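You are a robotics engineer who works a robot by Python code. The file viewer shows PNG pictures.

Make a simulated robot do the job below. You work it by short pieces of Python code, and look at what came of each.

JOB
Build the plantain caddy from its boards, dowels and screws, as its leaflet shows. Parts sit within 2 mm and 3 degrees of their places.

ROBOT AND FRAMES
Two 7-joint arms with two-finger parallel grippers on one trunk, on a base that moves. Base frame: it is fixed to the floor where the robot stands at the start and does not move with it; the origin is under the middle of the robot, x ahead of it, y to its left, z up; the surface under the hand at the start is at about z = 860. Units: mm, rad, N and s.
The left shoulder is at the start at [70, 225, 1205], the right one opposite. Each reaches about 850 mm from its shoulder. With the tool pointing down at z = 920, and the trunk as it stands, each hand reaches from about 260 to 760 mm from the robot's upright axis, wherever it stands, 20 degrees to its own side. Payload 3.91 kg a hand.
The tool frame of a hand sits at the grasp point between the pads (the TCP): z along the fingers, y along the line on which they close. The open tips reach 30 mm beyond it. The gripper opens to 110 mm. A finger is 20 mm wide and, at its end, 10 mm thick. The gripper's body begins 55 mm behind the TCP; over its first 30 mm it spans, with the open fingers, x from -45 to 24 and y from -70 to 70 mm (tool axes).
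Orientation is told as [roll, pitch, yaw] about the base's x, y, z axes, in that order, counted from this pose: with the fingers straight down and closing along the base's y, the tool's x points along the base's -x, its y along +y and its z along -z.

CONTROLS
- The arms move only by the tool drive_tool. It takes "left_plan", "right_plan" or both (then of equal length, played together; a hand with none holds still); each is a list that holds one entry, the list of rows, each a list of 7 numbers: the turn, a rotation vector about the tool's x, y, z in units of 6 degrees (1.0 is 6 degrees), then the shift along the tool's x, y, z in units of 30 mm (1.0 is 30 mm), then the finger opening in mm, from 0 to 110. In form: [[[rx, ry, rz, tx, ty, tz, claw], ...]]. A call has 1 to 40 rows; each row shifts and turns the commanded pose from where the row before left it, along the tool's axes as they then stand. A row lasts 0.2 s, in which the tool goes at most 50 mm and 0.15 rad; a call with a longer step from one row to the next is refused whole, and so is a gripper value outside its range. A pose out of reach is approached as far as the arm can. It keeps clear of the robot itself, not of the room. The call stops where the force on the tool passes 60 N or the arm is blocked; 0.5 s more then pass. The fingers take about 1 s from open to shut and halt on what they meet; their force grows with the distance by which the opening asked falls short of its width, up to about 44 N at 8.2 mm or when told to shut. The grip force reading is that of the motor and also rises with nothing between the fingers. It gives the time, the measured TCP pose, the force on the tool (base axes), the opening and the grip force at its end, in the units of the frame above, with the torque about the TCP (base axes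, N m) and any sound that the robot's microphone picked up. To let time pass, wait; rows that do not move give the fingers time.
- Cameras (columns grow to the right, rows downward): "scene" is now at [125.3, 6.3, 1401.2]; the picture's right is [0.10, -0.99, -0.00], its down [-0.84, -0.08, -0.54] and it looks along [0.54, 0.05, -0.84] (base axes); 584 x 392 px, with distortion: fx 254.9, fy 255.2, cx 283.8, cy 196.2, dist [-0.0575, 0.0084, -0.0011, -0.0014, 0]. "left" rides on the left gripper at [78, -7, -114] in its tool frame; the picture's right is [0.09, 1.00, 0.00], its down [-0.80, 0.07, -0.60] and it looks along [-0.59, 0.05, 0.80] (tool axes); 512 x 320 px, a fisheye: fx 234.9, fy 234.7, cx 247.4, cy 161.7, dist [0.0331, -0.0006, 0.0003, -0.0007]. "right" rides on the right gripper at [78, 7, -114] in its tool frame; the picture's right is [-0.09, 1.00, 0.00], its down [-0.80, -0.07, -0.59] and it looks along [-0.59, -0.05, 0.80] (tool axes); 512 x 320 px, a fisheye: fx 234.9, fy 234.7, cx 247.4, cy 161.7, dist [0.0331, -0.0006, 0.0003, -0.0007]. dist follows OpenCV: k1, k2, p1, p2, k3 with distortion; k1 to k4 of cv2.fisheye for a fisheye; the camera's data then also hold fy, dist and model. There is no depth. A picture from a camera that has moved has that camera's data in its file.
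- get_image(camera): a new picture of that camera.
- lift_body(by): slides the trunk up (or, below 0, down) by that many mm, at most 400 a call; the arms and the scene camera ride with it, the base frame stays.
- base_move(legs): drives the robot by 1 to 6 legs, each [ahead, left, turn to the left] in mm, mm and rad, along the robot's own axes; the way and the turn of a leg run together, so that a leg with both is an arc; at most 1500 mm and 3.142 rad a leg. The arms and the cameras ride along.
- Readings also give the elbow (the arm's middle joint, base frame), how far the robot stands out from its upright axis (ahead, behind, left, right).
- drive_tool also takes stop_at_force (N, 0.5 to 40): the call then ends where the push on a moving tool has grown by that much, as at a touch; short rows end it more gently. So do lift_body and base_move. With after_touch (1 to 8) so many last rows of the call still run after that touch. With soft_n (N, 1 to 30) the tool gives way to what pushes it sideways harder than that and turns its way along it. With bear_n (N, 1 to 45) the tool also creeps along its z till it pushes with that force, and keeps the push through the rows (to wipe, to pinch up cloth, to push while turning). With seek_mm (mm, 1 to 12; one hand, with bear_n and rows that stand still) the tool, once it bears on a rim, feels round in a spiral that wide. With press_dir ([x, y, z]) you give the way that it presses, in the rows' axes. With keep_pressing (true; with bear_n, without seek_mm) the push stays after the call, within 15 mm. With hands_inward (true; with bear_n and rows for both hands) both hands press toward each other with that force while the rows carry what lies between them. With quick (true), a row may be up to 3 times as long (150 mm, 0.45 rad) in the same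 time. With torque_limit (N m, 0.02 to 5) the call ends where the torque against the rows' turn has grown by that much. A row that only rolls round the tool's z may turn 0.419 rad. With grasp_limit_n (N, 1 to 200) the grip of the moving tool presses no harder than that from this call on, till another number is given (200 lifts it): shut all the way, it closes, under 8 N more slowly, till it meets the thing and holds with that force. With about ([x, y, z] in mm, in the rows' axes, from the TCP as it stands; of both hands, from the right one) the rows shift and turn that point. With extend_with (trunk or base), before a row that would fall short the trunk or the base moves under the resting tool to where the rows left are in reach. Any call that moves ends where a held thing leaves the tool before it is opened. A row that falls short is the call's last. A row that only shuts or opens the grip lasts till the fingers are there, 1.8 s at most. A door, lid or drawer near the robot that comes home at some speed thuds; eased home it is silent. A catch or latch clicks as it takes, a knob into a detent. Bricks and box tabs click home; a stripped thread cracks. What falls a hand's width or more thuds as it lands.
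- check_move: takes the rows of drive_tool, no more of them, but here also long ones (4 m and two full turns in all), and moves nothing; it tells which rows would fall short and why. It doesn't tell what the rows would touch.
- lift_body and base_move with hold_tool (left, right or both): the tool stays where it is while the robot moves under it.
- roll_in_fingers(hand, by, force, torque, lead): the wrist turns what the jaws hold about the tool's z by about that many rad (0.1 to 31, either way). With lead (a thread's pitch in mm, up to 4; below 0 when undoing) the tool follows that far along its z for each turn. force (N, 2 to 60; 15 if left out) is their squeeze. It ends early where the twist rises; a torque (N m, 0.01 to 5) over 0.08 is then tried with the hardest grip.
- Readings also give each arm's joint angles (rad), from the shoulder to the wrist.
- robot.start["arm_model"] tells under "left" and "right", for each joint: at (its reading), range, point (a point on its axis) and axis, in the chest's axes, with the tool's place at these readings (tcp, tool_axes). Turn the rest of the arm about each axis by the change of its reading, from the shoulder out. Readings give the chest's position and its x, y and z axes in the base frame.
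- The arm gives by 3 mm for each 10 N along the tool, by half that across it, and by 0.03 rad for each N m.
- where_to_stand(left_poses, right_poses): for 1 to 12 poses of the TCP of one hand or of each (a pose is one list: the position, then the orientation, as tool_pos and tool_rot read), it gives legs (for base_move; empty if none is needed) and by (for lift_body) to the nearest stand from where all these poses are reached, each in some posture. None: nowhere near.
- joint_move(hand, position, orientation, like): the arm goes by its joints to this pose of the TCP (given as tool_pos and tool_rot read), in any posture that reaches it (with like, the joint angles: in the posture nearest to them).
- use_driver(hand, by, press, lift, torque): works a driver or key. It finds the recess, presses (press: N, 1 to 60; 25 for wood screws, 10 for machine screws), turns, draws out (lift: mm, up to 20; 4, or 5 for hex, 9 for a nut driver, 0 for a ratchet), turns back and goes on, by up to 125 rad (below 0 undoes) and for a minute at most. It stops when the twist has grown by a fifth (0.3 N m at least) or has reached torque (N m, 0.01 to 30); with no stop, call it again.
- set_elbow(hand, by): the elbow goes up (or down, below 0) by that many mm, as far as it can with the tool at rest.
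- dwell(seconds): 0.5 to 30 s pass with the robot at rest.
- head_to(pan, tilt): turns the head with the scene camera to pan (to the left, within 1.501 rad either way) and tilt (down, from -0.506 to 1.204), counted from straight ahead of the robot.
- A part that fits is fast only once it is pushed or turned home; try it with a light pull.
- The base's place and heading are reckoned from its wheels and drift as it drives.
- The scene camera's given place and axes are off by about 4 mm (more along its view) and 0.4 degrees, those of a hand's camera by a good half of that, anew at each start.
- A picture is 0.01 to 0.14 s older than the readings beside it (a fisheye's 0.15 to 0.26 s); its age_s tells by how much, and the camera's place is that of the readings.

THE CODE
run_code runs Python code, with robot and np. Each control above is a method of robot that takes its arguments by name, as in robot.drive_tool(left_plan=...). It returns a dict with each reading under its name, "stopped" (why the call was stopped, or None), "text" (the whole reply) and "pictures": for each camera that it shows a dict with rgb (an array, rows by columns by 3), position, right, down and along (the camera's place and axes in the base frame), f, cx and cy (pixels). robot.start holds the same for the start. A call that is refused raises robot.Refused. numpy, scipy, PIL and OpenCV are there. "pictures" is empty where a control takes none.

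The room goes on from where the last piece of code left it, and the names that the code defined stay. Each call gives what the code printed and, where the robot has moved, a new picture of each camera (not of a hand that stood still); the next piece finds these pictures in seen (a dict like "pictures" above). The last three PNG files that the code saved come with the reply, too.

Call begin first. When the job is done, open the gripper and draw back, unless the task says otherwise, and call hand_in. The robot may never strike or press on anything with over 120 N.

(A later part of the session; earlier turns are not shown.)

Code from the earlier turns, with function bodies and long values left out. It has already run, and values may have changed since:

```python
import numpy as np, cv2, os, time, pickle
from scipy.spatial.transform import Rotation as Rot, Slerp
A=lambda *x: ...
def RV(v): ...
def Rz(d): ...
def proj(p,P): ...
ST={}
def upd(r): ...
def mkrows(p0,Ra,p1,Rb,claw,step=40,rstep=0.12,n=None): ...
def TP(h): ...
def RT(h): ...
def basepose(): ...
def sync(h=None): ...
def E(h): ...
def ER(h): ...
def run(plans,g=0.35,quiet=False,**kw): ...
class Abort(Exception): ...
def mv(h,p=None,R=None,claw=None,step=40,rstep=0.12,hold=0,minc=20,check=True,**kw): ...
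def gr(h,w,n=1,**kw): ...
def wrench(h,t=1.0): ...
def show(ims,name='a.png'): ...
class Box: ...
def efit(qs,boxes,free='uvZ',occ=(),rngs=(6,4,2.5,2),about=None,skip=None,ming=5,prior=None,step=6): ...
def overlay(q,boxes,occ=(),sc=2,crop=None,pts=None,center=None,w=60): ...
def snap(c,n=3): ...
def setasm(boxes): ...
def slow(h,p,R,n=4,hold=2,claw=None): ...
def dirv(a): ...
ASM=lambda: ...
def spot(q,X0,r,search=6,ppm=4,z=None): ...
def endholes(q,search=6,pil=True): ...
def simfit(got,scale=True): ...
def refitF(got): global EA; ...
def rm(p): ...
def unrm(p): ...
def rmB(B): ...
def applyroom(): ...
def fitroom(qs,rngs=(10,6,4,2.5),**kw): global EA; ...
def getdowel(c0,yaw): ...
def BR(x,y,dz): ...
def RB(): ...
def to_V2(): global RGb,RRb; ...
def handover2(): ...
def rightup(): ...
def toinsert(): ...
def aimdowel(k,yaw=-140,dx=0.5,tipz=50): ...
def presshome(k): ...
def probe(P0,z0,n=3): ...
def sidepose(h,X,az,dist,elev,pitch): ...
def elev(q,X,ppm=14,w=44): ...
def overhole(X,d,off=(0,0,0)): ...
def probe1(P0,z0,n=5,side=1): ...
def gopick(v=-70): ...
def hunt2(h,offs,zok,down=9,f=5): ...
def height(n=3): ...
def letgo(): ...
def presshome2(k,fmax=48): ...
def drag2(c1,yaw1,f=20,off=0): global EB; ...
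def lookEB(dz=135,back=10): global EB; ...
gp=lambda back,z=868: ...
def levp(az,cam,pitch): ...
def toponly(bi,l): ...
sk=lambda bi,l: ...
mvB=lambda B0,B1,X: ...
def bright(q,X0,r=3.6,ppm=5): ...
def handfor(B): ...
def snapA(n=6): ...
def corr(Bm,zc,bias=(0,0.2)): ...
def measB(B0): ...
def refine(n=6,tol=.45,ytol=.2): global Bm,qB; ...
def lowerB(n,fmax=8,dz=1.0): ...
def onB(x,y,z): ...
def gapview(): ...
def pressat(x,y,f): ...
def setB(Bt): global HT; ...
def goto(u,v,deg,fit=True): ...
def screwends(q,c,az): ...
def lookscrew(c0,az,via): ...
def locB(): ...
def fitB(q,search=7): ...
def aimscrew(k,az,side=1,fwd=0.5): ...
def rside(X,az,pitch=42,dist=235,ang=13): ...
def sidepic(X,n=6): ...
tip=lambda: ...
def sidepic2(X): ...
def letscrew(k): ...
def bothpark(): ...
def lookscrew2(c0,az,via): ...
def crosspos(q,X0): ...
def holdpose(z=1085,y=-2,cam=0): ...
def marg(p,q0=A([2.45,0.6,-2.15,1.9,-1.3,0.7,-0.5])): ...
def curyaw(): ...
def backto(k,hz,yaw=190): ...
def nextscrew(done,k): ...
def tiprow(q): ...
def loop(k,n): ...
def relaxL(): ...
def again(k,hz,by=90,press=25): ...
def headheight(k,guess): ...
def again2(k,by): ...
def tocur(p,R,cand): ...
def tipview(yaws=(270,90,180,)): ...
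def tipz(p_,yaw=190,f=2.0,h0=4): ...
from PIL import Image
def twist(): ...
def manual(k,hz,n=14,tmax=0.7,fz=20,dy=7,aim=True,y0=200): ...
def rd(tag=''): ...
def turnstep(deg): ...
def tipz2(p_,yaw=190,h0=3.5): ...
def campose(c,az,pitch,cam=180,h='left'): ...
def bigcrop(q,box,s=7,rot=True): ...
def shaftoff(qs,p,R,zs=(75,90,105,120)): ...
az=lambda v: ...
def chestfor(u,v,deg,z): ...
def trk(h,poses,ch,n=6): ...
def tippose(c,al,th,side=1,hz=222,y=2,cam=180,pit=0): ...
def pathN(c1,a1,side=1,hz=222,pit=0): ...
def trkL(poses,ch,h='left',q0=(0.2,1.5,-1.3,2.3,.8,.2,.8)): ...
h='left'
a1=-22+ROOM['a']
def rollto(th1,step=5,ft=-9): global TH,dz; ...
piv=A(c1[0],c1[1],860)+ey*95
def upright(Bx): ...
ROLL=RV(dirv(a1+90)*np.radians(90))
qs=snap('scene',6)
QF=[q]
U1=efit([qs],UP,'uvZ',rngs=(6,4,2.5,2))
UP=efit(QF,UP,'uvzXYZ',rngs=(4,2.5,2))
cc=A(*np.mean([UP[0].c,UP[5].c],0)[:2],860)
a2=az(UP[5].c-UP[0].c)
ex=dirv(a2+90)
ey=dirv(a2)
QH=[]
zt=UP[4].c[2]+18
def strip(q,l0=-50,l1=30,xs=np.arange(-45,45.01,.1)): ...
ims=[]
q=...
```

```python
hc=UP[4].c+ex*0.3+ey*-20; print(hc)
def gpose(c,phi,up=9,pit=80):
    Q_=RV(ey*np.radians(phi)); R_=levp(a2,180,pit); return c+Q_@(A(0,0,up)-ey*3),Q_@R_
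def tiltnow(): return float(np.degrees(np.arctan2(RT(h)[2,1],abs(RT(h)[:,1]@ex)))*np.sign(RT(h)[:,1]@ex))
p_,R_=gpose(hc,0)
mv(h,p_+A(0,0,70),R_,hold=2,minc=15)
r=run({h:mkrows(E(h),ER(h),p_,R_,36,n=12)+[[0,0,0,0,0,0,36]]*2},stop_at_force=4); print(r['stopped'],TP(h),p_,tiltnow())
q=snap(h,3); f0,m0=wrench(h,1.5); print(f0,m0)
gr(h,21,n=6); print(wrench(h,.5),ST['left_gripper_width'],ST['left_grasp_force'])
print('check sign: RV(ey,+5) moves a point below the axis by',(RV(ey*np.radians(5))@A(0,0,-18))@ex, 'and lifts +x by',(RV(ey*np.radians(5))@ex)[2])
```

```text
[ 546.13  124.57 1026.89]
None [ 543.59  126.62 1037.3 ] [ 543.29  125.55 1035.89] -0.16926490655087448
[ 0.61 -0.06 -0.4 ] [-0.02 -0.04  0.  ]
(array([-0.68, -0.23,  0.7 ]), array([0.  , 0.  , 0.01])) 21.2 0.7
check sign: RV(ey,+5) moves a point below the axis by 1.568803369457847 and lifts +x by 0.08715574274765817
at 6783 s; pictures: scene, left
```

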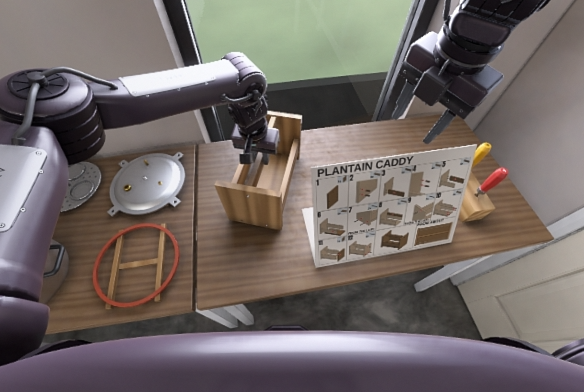

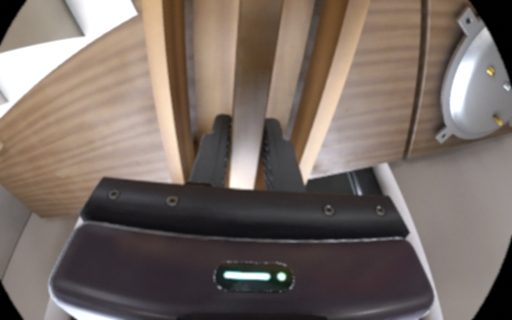

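```python
def gauge(c,phis,w=14.0,mmax=.9):
    out=[]; dx=0.0; gr(h,w,n=6)
    for ph in phis:
        for it in range(3):
            p_,R_=gpose(c+ex*dx,ph); slow(h,p_,R_,n=2,hold=2); f,m=wrench(h,.8)
            if abs(f@ex)<1.0: break
            dx+=np.clip((f@ex)*.18,-.8,.8)
        mc=(m+np.cross((TP(h)-c-ex*dx)/1000,f))@ey
        out.append((ph,tiltnow(),mc,ST['left_gripper_width'],ST['left_grasp_force']))
        print('cmd %.1f meas %.2f  M %.2f  w %.1f  g %.1f  Fx %.1f Fz %.1f dx %.1f'%(*out[-1],f@ex,f[2],dx))
        if abs(mc)>mmax: break
    return np.array(out),dx
G1,dxh=gauge(hc,[0,-1,-2,-3,-4,-3,-2,-1,0,1,2,1,0])
```

```text
cmd 0.0 meas -0.68  M -0.38  w 16.6  g 11.8  Fx -0.3 Fz 2.3 dx -0.5
cmd -1.0 meas -1.30  M -0.31  w 16.5  g 11.0  Fx 0.2 Fz 1.3 dx -0.5
cmd -2.0 meas -2.49  M -0.19  w 15.9  g 9.0  Fx 0.6 Fz 3.2 dx -0.5
cmd -3.0 meas -3.11  M 0.02  w 15.9  g 8.6  Fx -0.6 Fz 1.9 dx -0.5
cmd -4.0 meas -3.33  M 0.15  w 15.9  g 8.4  Fx -0.5 Fz 2.6 dx -0.5
cmd -3.0 meas -3.22  M 0.06  w 15.9  g 8.3  Fx -0.3 Fz 1.7 dx -0.5
cmd -2.0 meas -2.43  M -0.18  w 16.0  g 8.3  Fx 0.4 Fz 1.8 dx -0.5
cmd -1.0 meas -1.47  M -0.30  w 16.3  g 10.0  Fx -1.8 Fz 2.0 dx -0.8
cmd 0.0 meas -0.68  M -0.42  w 16.6  g 11.8  Fx -1.0 Fz 4.7 dx -0.8
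cmd 1.0 meas 0.28  M -0.45  w 16.8  g 13.7  Fx 0.0 Fz 2.6 dx -0.8
cmd 2.0 meas 1.13  M -0.49  w 17.4  g 15.1  Fx -0.3 Fz 2.6 dx -0.8
cmd 1.0 meas 0.45  M -0.36  w 17.1  g 13.7  Fx -0.8 Fz 1.8 dx -0.8
cmd 0.0 meas -0.56  M -0.36  w 16.6  g 11.4  Fx -0.3 Fz -0.3 dx -0.8
at 6817 s; pictures: scene, left
```

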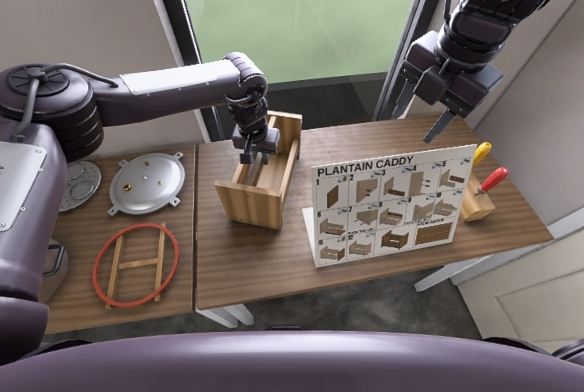

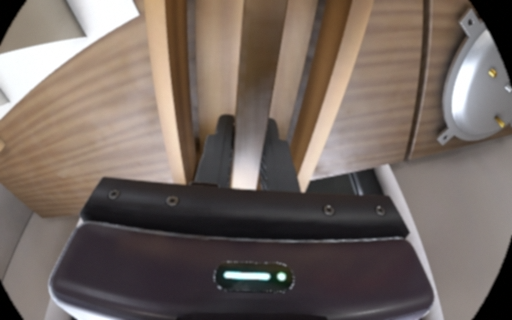

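```python
GS={'dx':dxh,'dz':0.0}
def gstep(ph,fz=None,n=2):
    p_,R_=gpose(hc+ex*GS['dx']+A(0,0,GS['dz']),ph); r=slow(h,p_,R_,n=n,hold=2); f,m=wrench(h,.5)
    mc=(m+np.cross((TP(h)-hc-ex*GS['dx'])/1000,f))@ey
    print('cmd %.1f meas %.2f  M %.2f  w %.1f  g %.1f  Fx %.1f Fy %.1f Fz %.1f dx %.1f dz %.1f'%(ph,tiltnow(),mc,ST['left_gripper_width'],ST['left_grasp_force'],f@ex,f@ey,f[2],GS['dx'],GS['dz']),r['stopped'] or '')
    if abs(f@ex)>1: GS['dx']+=np.clip((f@ex)*.12,-.6,.6)
    if fz is not None: GS['dz']-=np.clip((fz-f[2])*.12,-1,.8)
    return mc,f
gstep(-3); gr(h,0,n=6)
for i in range(3): gstep(-3,fz=8)
ph=-3
while ph<5:
    ph+=.6; mc,f=gstep(ph,fz=8)
    if abs(mc)>1.5 or np.linalg.norm(f)>30 or tiltnow()>.6: break
for p2 in np.arange(ph-1,-3.6,-1):
    mc,f=gstep(p2,fz=2)
    if mc>0: break
```

```text
cmd -3.0 meas -2.65  M -0.01  w 15.9  g 8.3  Fx -0.4 Fy 1.5 Fz 1.2 dx -0.8 dz 0.0 
cmd -3.0 meas -2.76  M 0.03  w 15.5  g 42.3  Fx -0.5 Fy 2.1 Fz 1.8 dx -0.8 dz 0.0 
cmd -3.0 meas -2.71  M 0.05  w 15.5  g 42.6  Fx 0.8 Fy 2.8 Fz 5.2 dx -0.8 dz -0.7 
cmd -3.0 meas -2.71  M 0.04  w 15.5  g 42.2  Fx 0.6 Fy 2.3 Fz 4.5 dx -0.8 dz -1.1 
cmd -2.4 meas -2.71  M -0.18  w 15.5  g 43.2  Fx 0.7 Fy -0.4 Fz 5.1 dx -0.8 dz -1.5 
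cmd -1.8 meas -2.26  M -0.39  w 15.5  g 42.3  Fx 0.6 Fy -0.8 Fz 4.3 dx -0.8 dz -1.8 
cmd -1.2 meas -2.20  M -0.40  w 15.5  g 42.8  Fx -0.8 Fy 1.1 Fz 6.6 dx -0.8 dz -2.3 
cmd -0.6 meas -1.86  M -0.62  w 15.5  g 42.0  Fx 0.4 Fy -1.3 Fz 7.0 dx -0.8 dz -2.5 
cmd 0.0 meas -1.30  M -0.88  w 15.5  g 42.6  Fx 1.5 Fy -1.2 Fz 6.9 dx -0.8 dz -2.6 
cmd 0.6 meas 0.06  M -1.09  w 15.7  g 43.7  Fx 1.3 Fy -1.7 Fz 14.5 dx -0.6 dz -2.7 
cmd 1.2 meas 0.68  M -1.10  w 15.7  g 43.9  Fx 2.6 Fy -1.9 Fz 12.7 dx -0.5 dz -1.9 
cmd 0.2 meas 0.51  M -0.72  w 15.3  g 43.0  Fx 0.3 Fy -3.0 Fz 13.0 dx -0.2 dz -1.4 
cmd -0.8 meas 0.00  M -0.42  w 15.2  g 42.6  Fx 0.5 Fy -2.6 Fz 10.6 dx -0.2 dz -0.4 
cmd -1.8 meas -0.39  M -0.27  w 15.6  g 43.1  Fx 0.4 Fy -2.0 Fz 8.3 dx -0.2 dz 0.6 
cmd -2.8 meas -0.85  M 0.14  w 15.6  g 42.6  Fx 0.8 Fy -0.7 Fz 6.9 dx -0.2 dz 1.4
at 6840 s; pictures: scene
```

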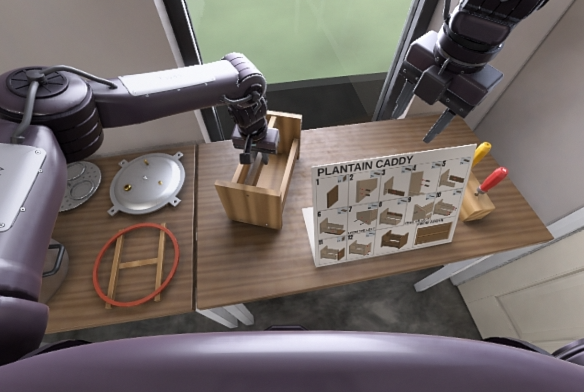

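```python
gr(h,14,n=4); gr(h,24,n=5); print(wrench(h,.5)); sync(h)
p_,R_=gpose(hc+ex*-0.3,0); slow(h,p_,R_,n=3,hold=3); print(tiltnow())
G2,dxh=gauge(hc+ex*-0.3,[0,-1,-2,-3,-2,-1,0,1,2,1,0])
print(np.polyfit(G2[:,2],G2[:,1],3)[-1], np.polyfit(G1[:8,2],G1[:8,1],2)[-1])
```

```text
(array([ 0.32,  0.02, -0.3 ]), array([-0.02, -0.  ,  0.03]))
-0.3951677506377291
cmd 0.0 meas -0.51  M -0.14  w 15.9  g 8.8  Fx -1.4 Fz 1.8 dx -0.9
cmd -1.0 meas -1.30  M 0.10  w 15.9  g 9.1  Fx 0.2 Fz 2.5 dx -1.2
cmd -2.0 meas -1.86  M 0.25  w 16.0  g 9.7  Fx -0.8 Fz 3.2 dx -1.6
cmd -3.0 meas -2.71  M 0.37  w 16.2  g 9.9  Fx -0.8 Fz 1.6 dx -1.8
cmd -2.0 meas -2.09  M 0.29  w 16.0  g 9.4  Fx 0.5 Fz 1.0 dx -1.8
cmd -1.0 meas -1.19  M 0.13  w 15.9  g 9.0  Fx 0.1 Fz 0.0 dx -1.8
cmd 0.0 meas -0.56  M -0.11  w 15.9  g 8.8  Fx 0.7 Fz 2.0 dx -1.8
cmd 1.0 meas 0.11  M -0.27  w 16.1  g 9.8  Fx 1.4 Fz 2.6 dx -1.0
cmd 2.0 meas 0.73  M -0.29  w 16.4  g 10.9  Fx 0.9 Fz 2.0 dx -1.7
cmd 1.0 meas 0.06  M -0.22  w 15.8  g 9.5  Fx 0.8 Fz 2.3 dx -1.7
cmd 0.0 meas -0.68  M -0.12  w 15.7  g 8.9  Fx -0.3 Fz 0.1 dx -1.4
-0.9587202710192356 -3.1876983503313205
at 6883 s; pictures: scene, left
```

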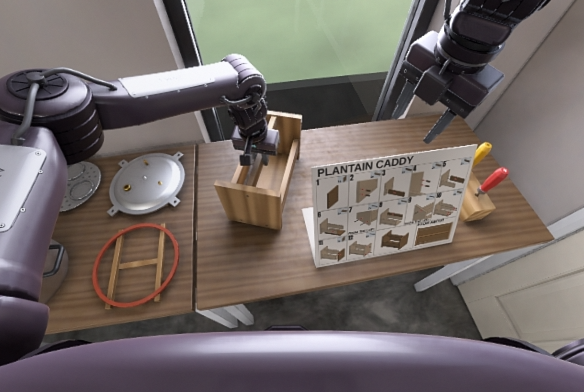

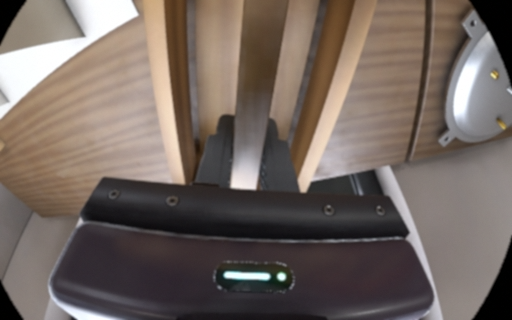

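```python
gr(h,22,n=4); gr(h,36,n=4); sync(h); print(wrench(h,.5))
r=run({h:mkrows(E(h),ER(h),E(h)+A(0,0,70),ER(h),36,n=10)},stop_at_force=4); print(r['stopped'])
upd(robot.dwell(seconds=15)); sync(h)
QH=[]
for o_ in (75,50,-50,-75):
    p_,R_=campose(cc+ex*o_+ey*-110+A(0,0,1195-860),a2,70)
    try:
        mv(h,p_,R_,hold=5,minc=18); q=snap(h,10); QH.append(q)
    except Abort as e: print(str(e)[:200])
vals=[]
for q in QH:
    xs,im=strip(q); cp=A(q['position'])-cc; cx_,H_=cp@ex,cp[2]+860-zt; s_g=np.sign(cx_)
    xb=cx_+(s_g*8-cx_)*H_/(H_+36)
    g=im.mean(0); d=np.linalg.norm(np.gradient(cv2.GaussianBlur(g[None],(0,0),3)[0],axis=0),axis=1); found=[]
    for x0 in (-s_g*8,s_g*8,xb):
        k=np.abs(xs-x0)<3; i=np.where(k)[0][d[k].argmax()]; found.append(round(float(xs[i]),2))
    xb2=cx_+(found[2]-cx_)*(H_+36)/H_; vals.append(np.degrees((xb2-found[1])/36)); print('cam x %.1f'%cx_,found,'%.1f deg'%vals[-1])
print('mean',np.mean(vals))
U3=efit(QH,UP,'uvZ',rngs=(4,2.5,2))
Image.fromarray(np.vstack([overlay(q,U3,sc=4,crop=(116,0,396,150)) for q in (QH[1],QH[2])])).save('a.png')
```

```text
(array([ 0.68,  0.23, -0.3 ]), array([ 0.  , -0.02,  0.  ]))
None
cam x 76.0 [-7.5, 8.4, 20.3] -2.1 deg
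cam x 51.7 [-8.0, 8.0, 15.7] -1.4 deg
cam x -50.9 [9.4, -6.4, -14.5] 0.9 deg
cam x -75.9 [7.1, -8.5, -20.4] 2.2 deg
mean -0.11486071500774087
fit shift [-1.23  0.49  0.  ] turn deg [ 0.    0.   -0.24] n 999 med px 0.43
at 6912 s; pictures: scene, left, a.png
```

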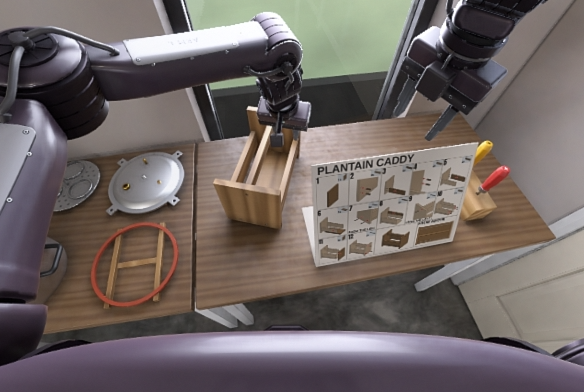

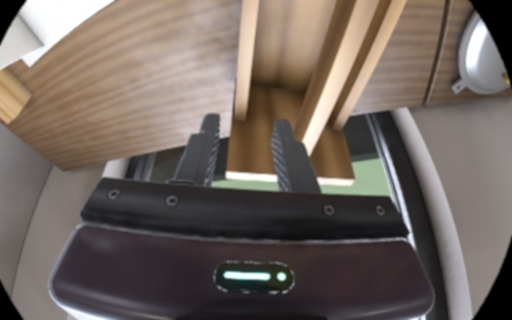

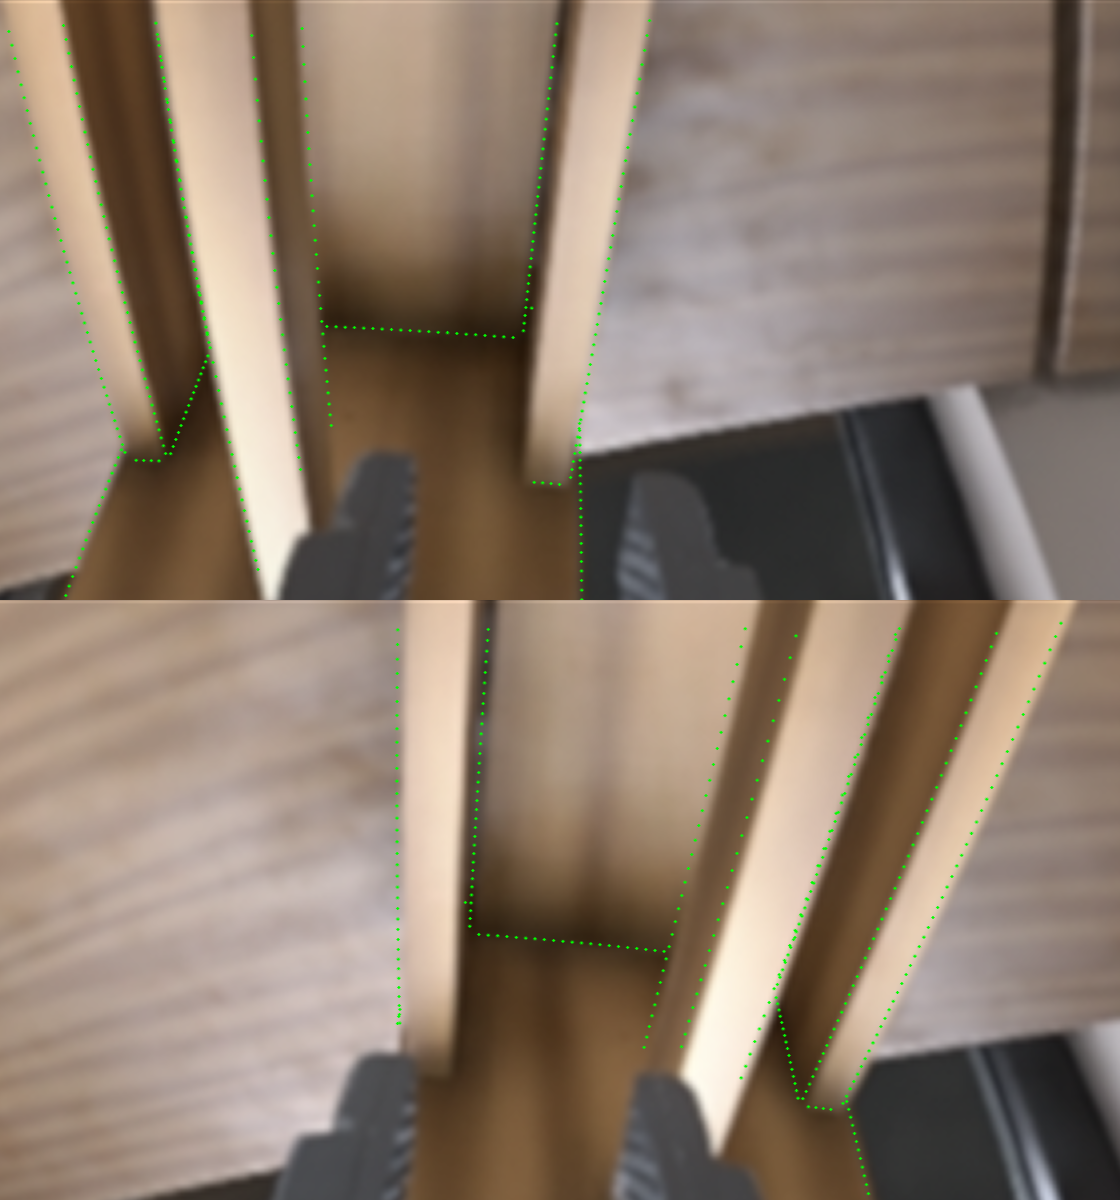

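```python
mv(h,E(h)+A(0,0,110)-ey*40)
mv(h,BR(430,330,-90),RB()@levp(-10,180,55),claw=80)
gr('right',80,n=4)
upd(robot.dwell(seconds=3))
qs=snap('scene',6); print(TP('left'),TP('right'),ST['left_gripper_width'],ST['right_gripper_width'],ST.get('stops so far'))
U4=efit([qs],UP,'uvZ',rngs=(6,4,2.5,2)); print([unrm(U4[i].pt((sx*85,95,0))).round() for i in (0,5) for sx in(-1,1)])
s0=robot.start['pictures']['scene']['rgb']
Image.fromarray(np.vstack([cv2.resize(np.asarray(s0).astype('uint8'),None,fx=2,fy=2,interpolation=cv2.INTER_CUBIC),cv2.resize(np.clip(qs['rgb'],0,255).astype('uint8'),None,fx=2,fy=2,interpolation=cv2.INTER_CUBIC)])).save('a.png')
```

```text
>> left hand out of reach, approached as far as the arm can: row 10 (row 10: joint 5 at its end (1 is at the shoulder); short by 10.0 mm and 0.0 rad)
[ 398.09  397.3  1284.4 ] [ 361.6  -139.96 1305.1 ] 80.3 79.9 4, the hardest at 90 N
fit shift [-3.5  -1.74  0.  ] turn deg [0.   0.   0.41] n 567 med px 0.20
[array([390.,  49., 861.]), array([454., 206., 861.]), array([656., -58., 860.]), array([719.,  99., 861.])]
at 6920 s; pictures: scene, right, left, a.png
```

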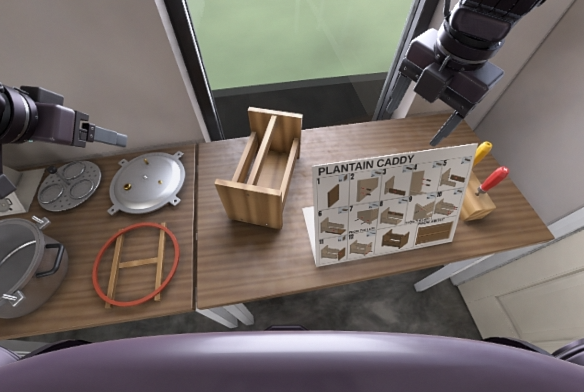

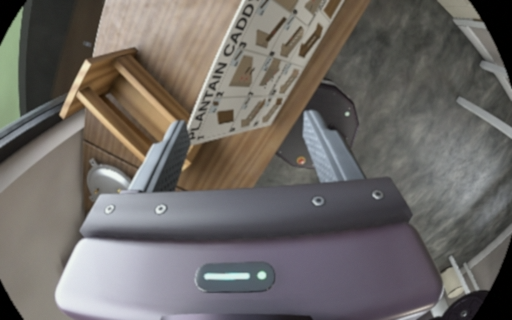

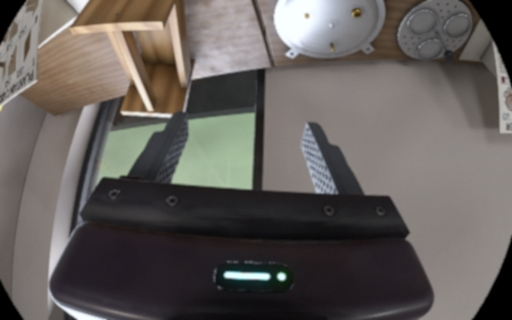

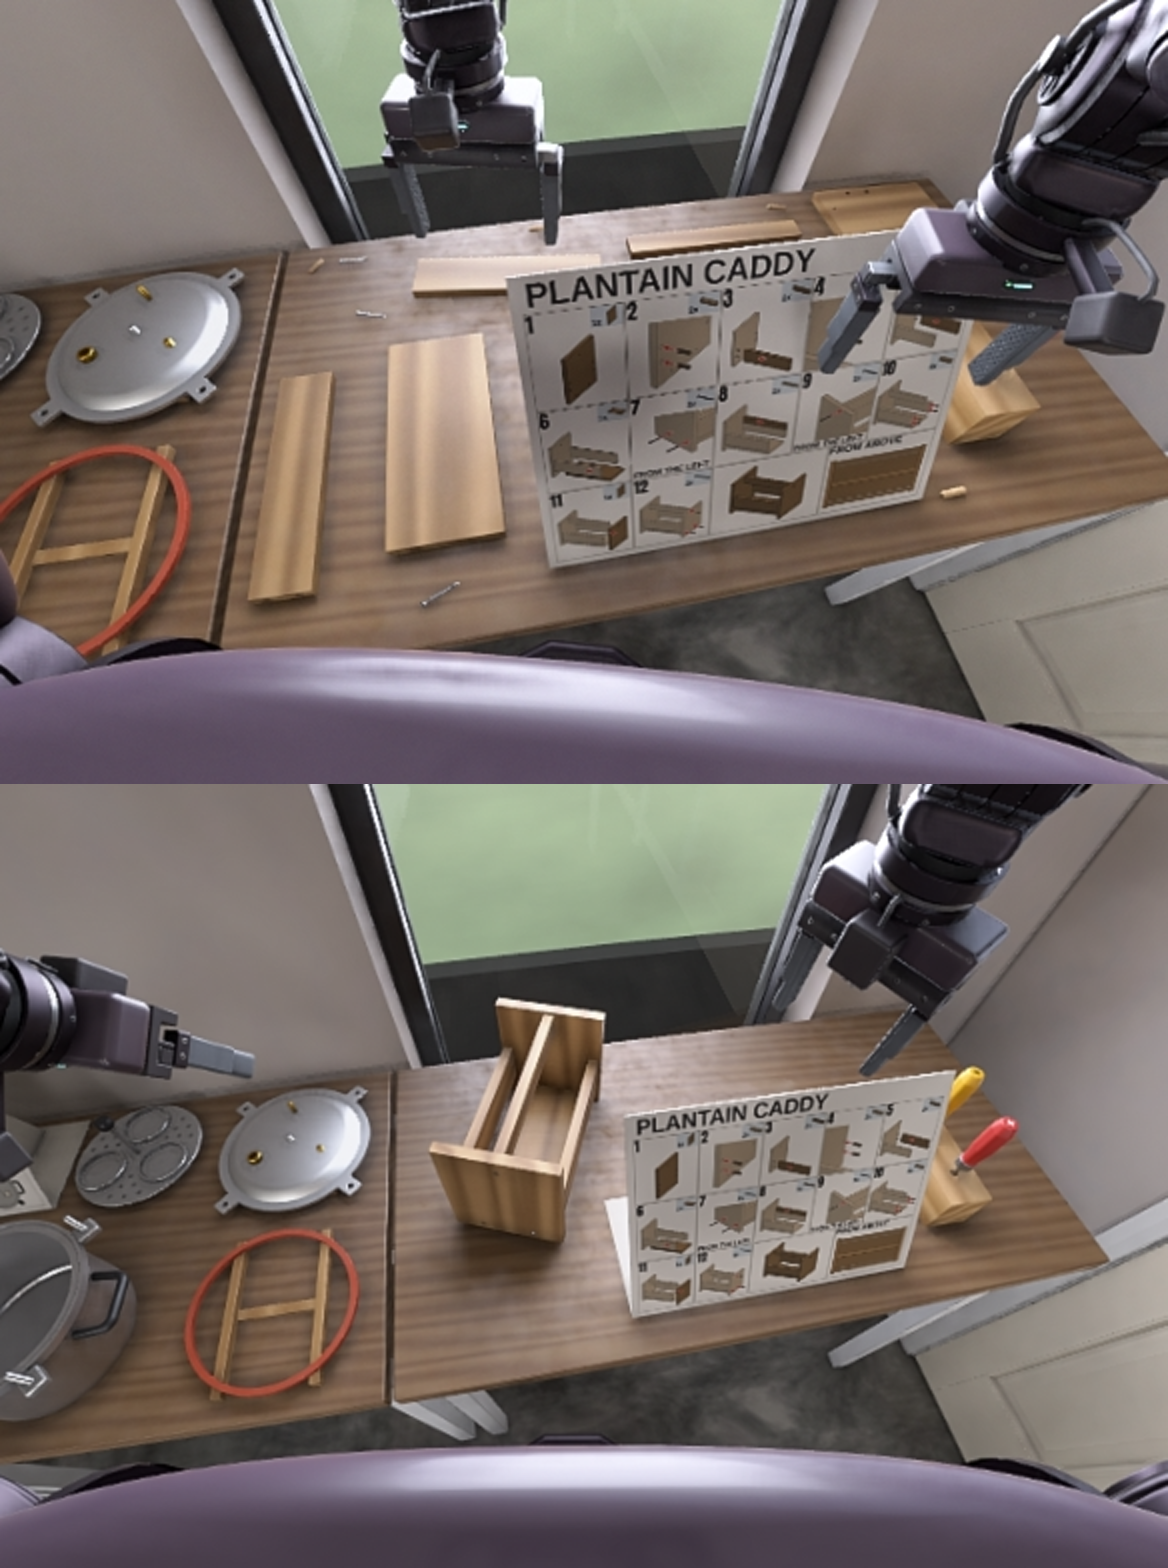

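Request:
hand_in()

```text
Handed in.
```

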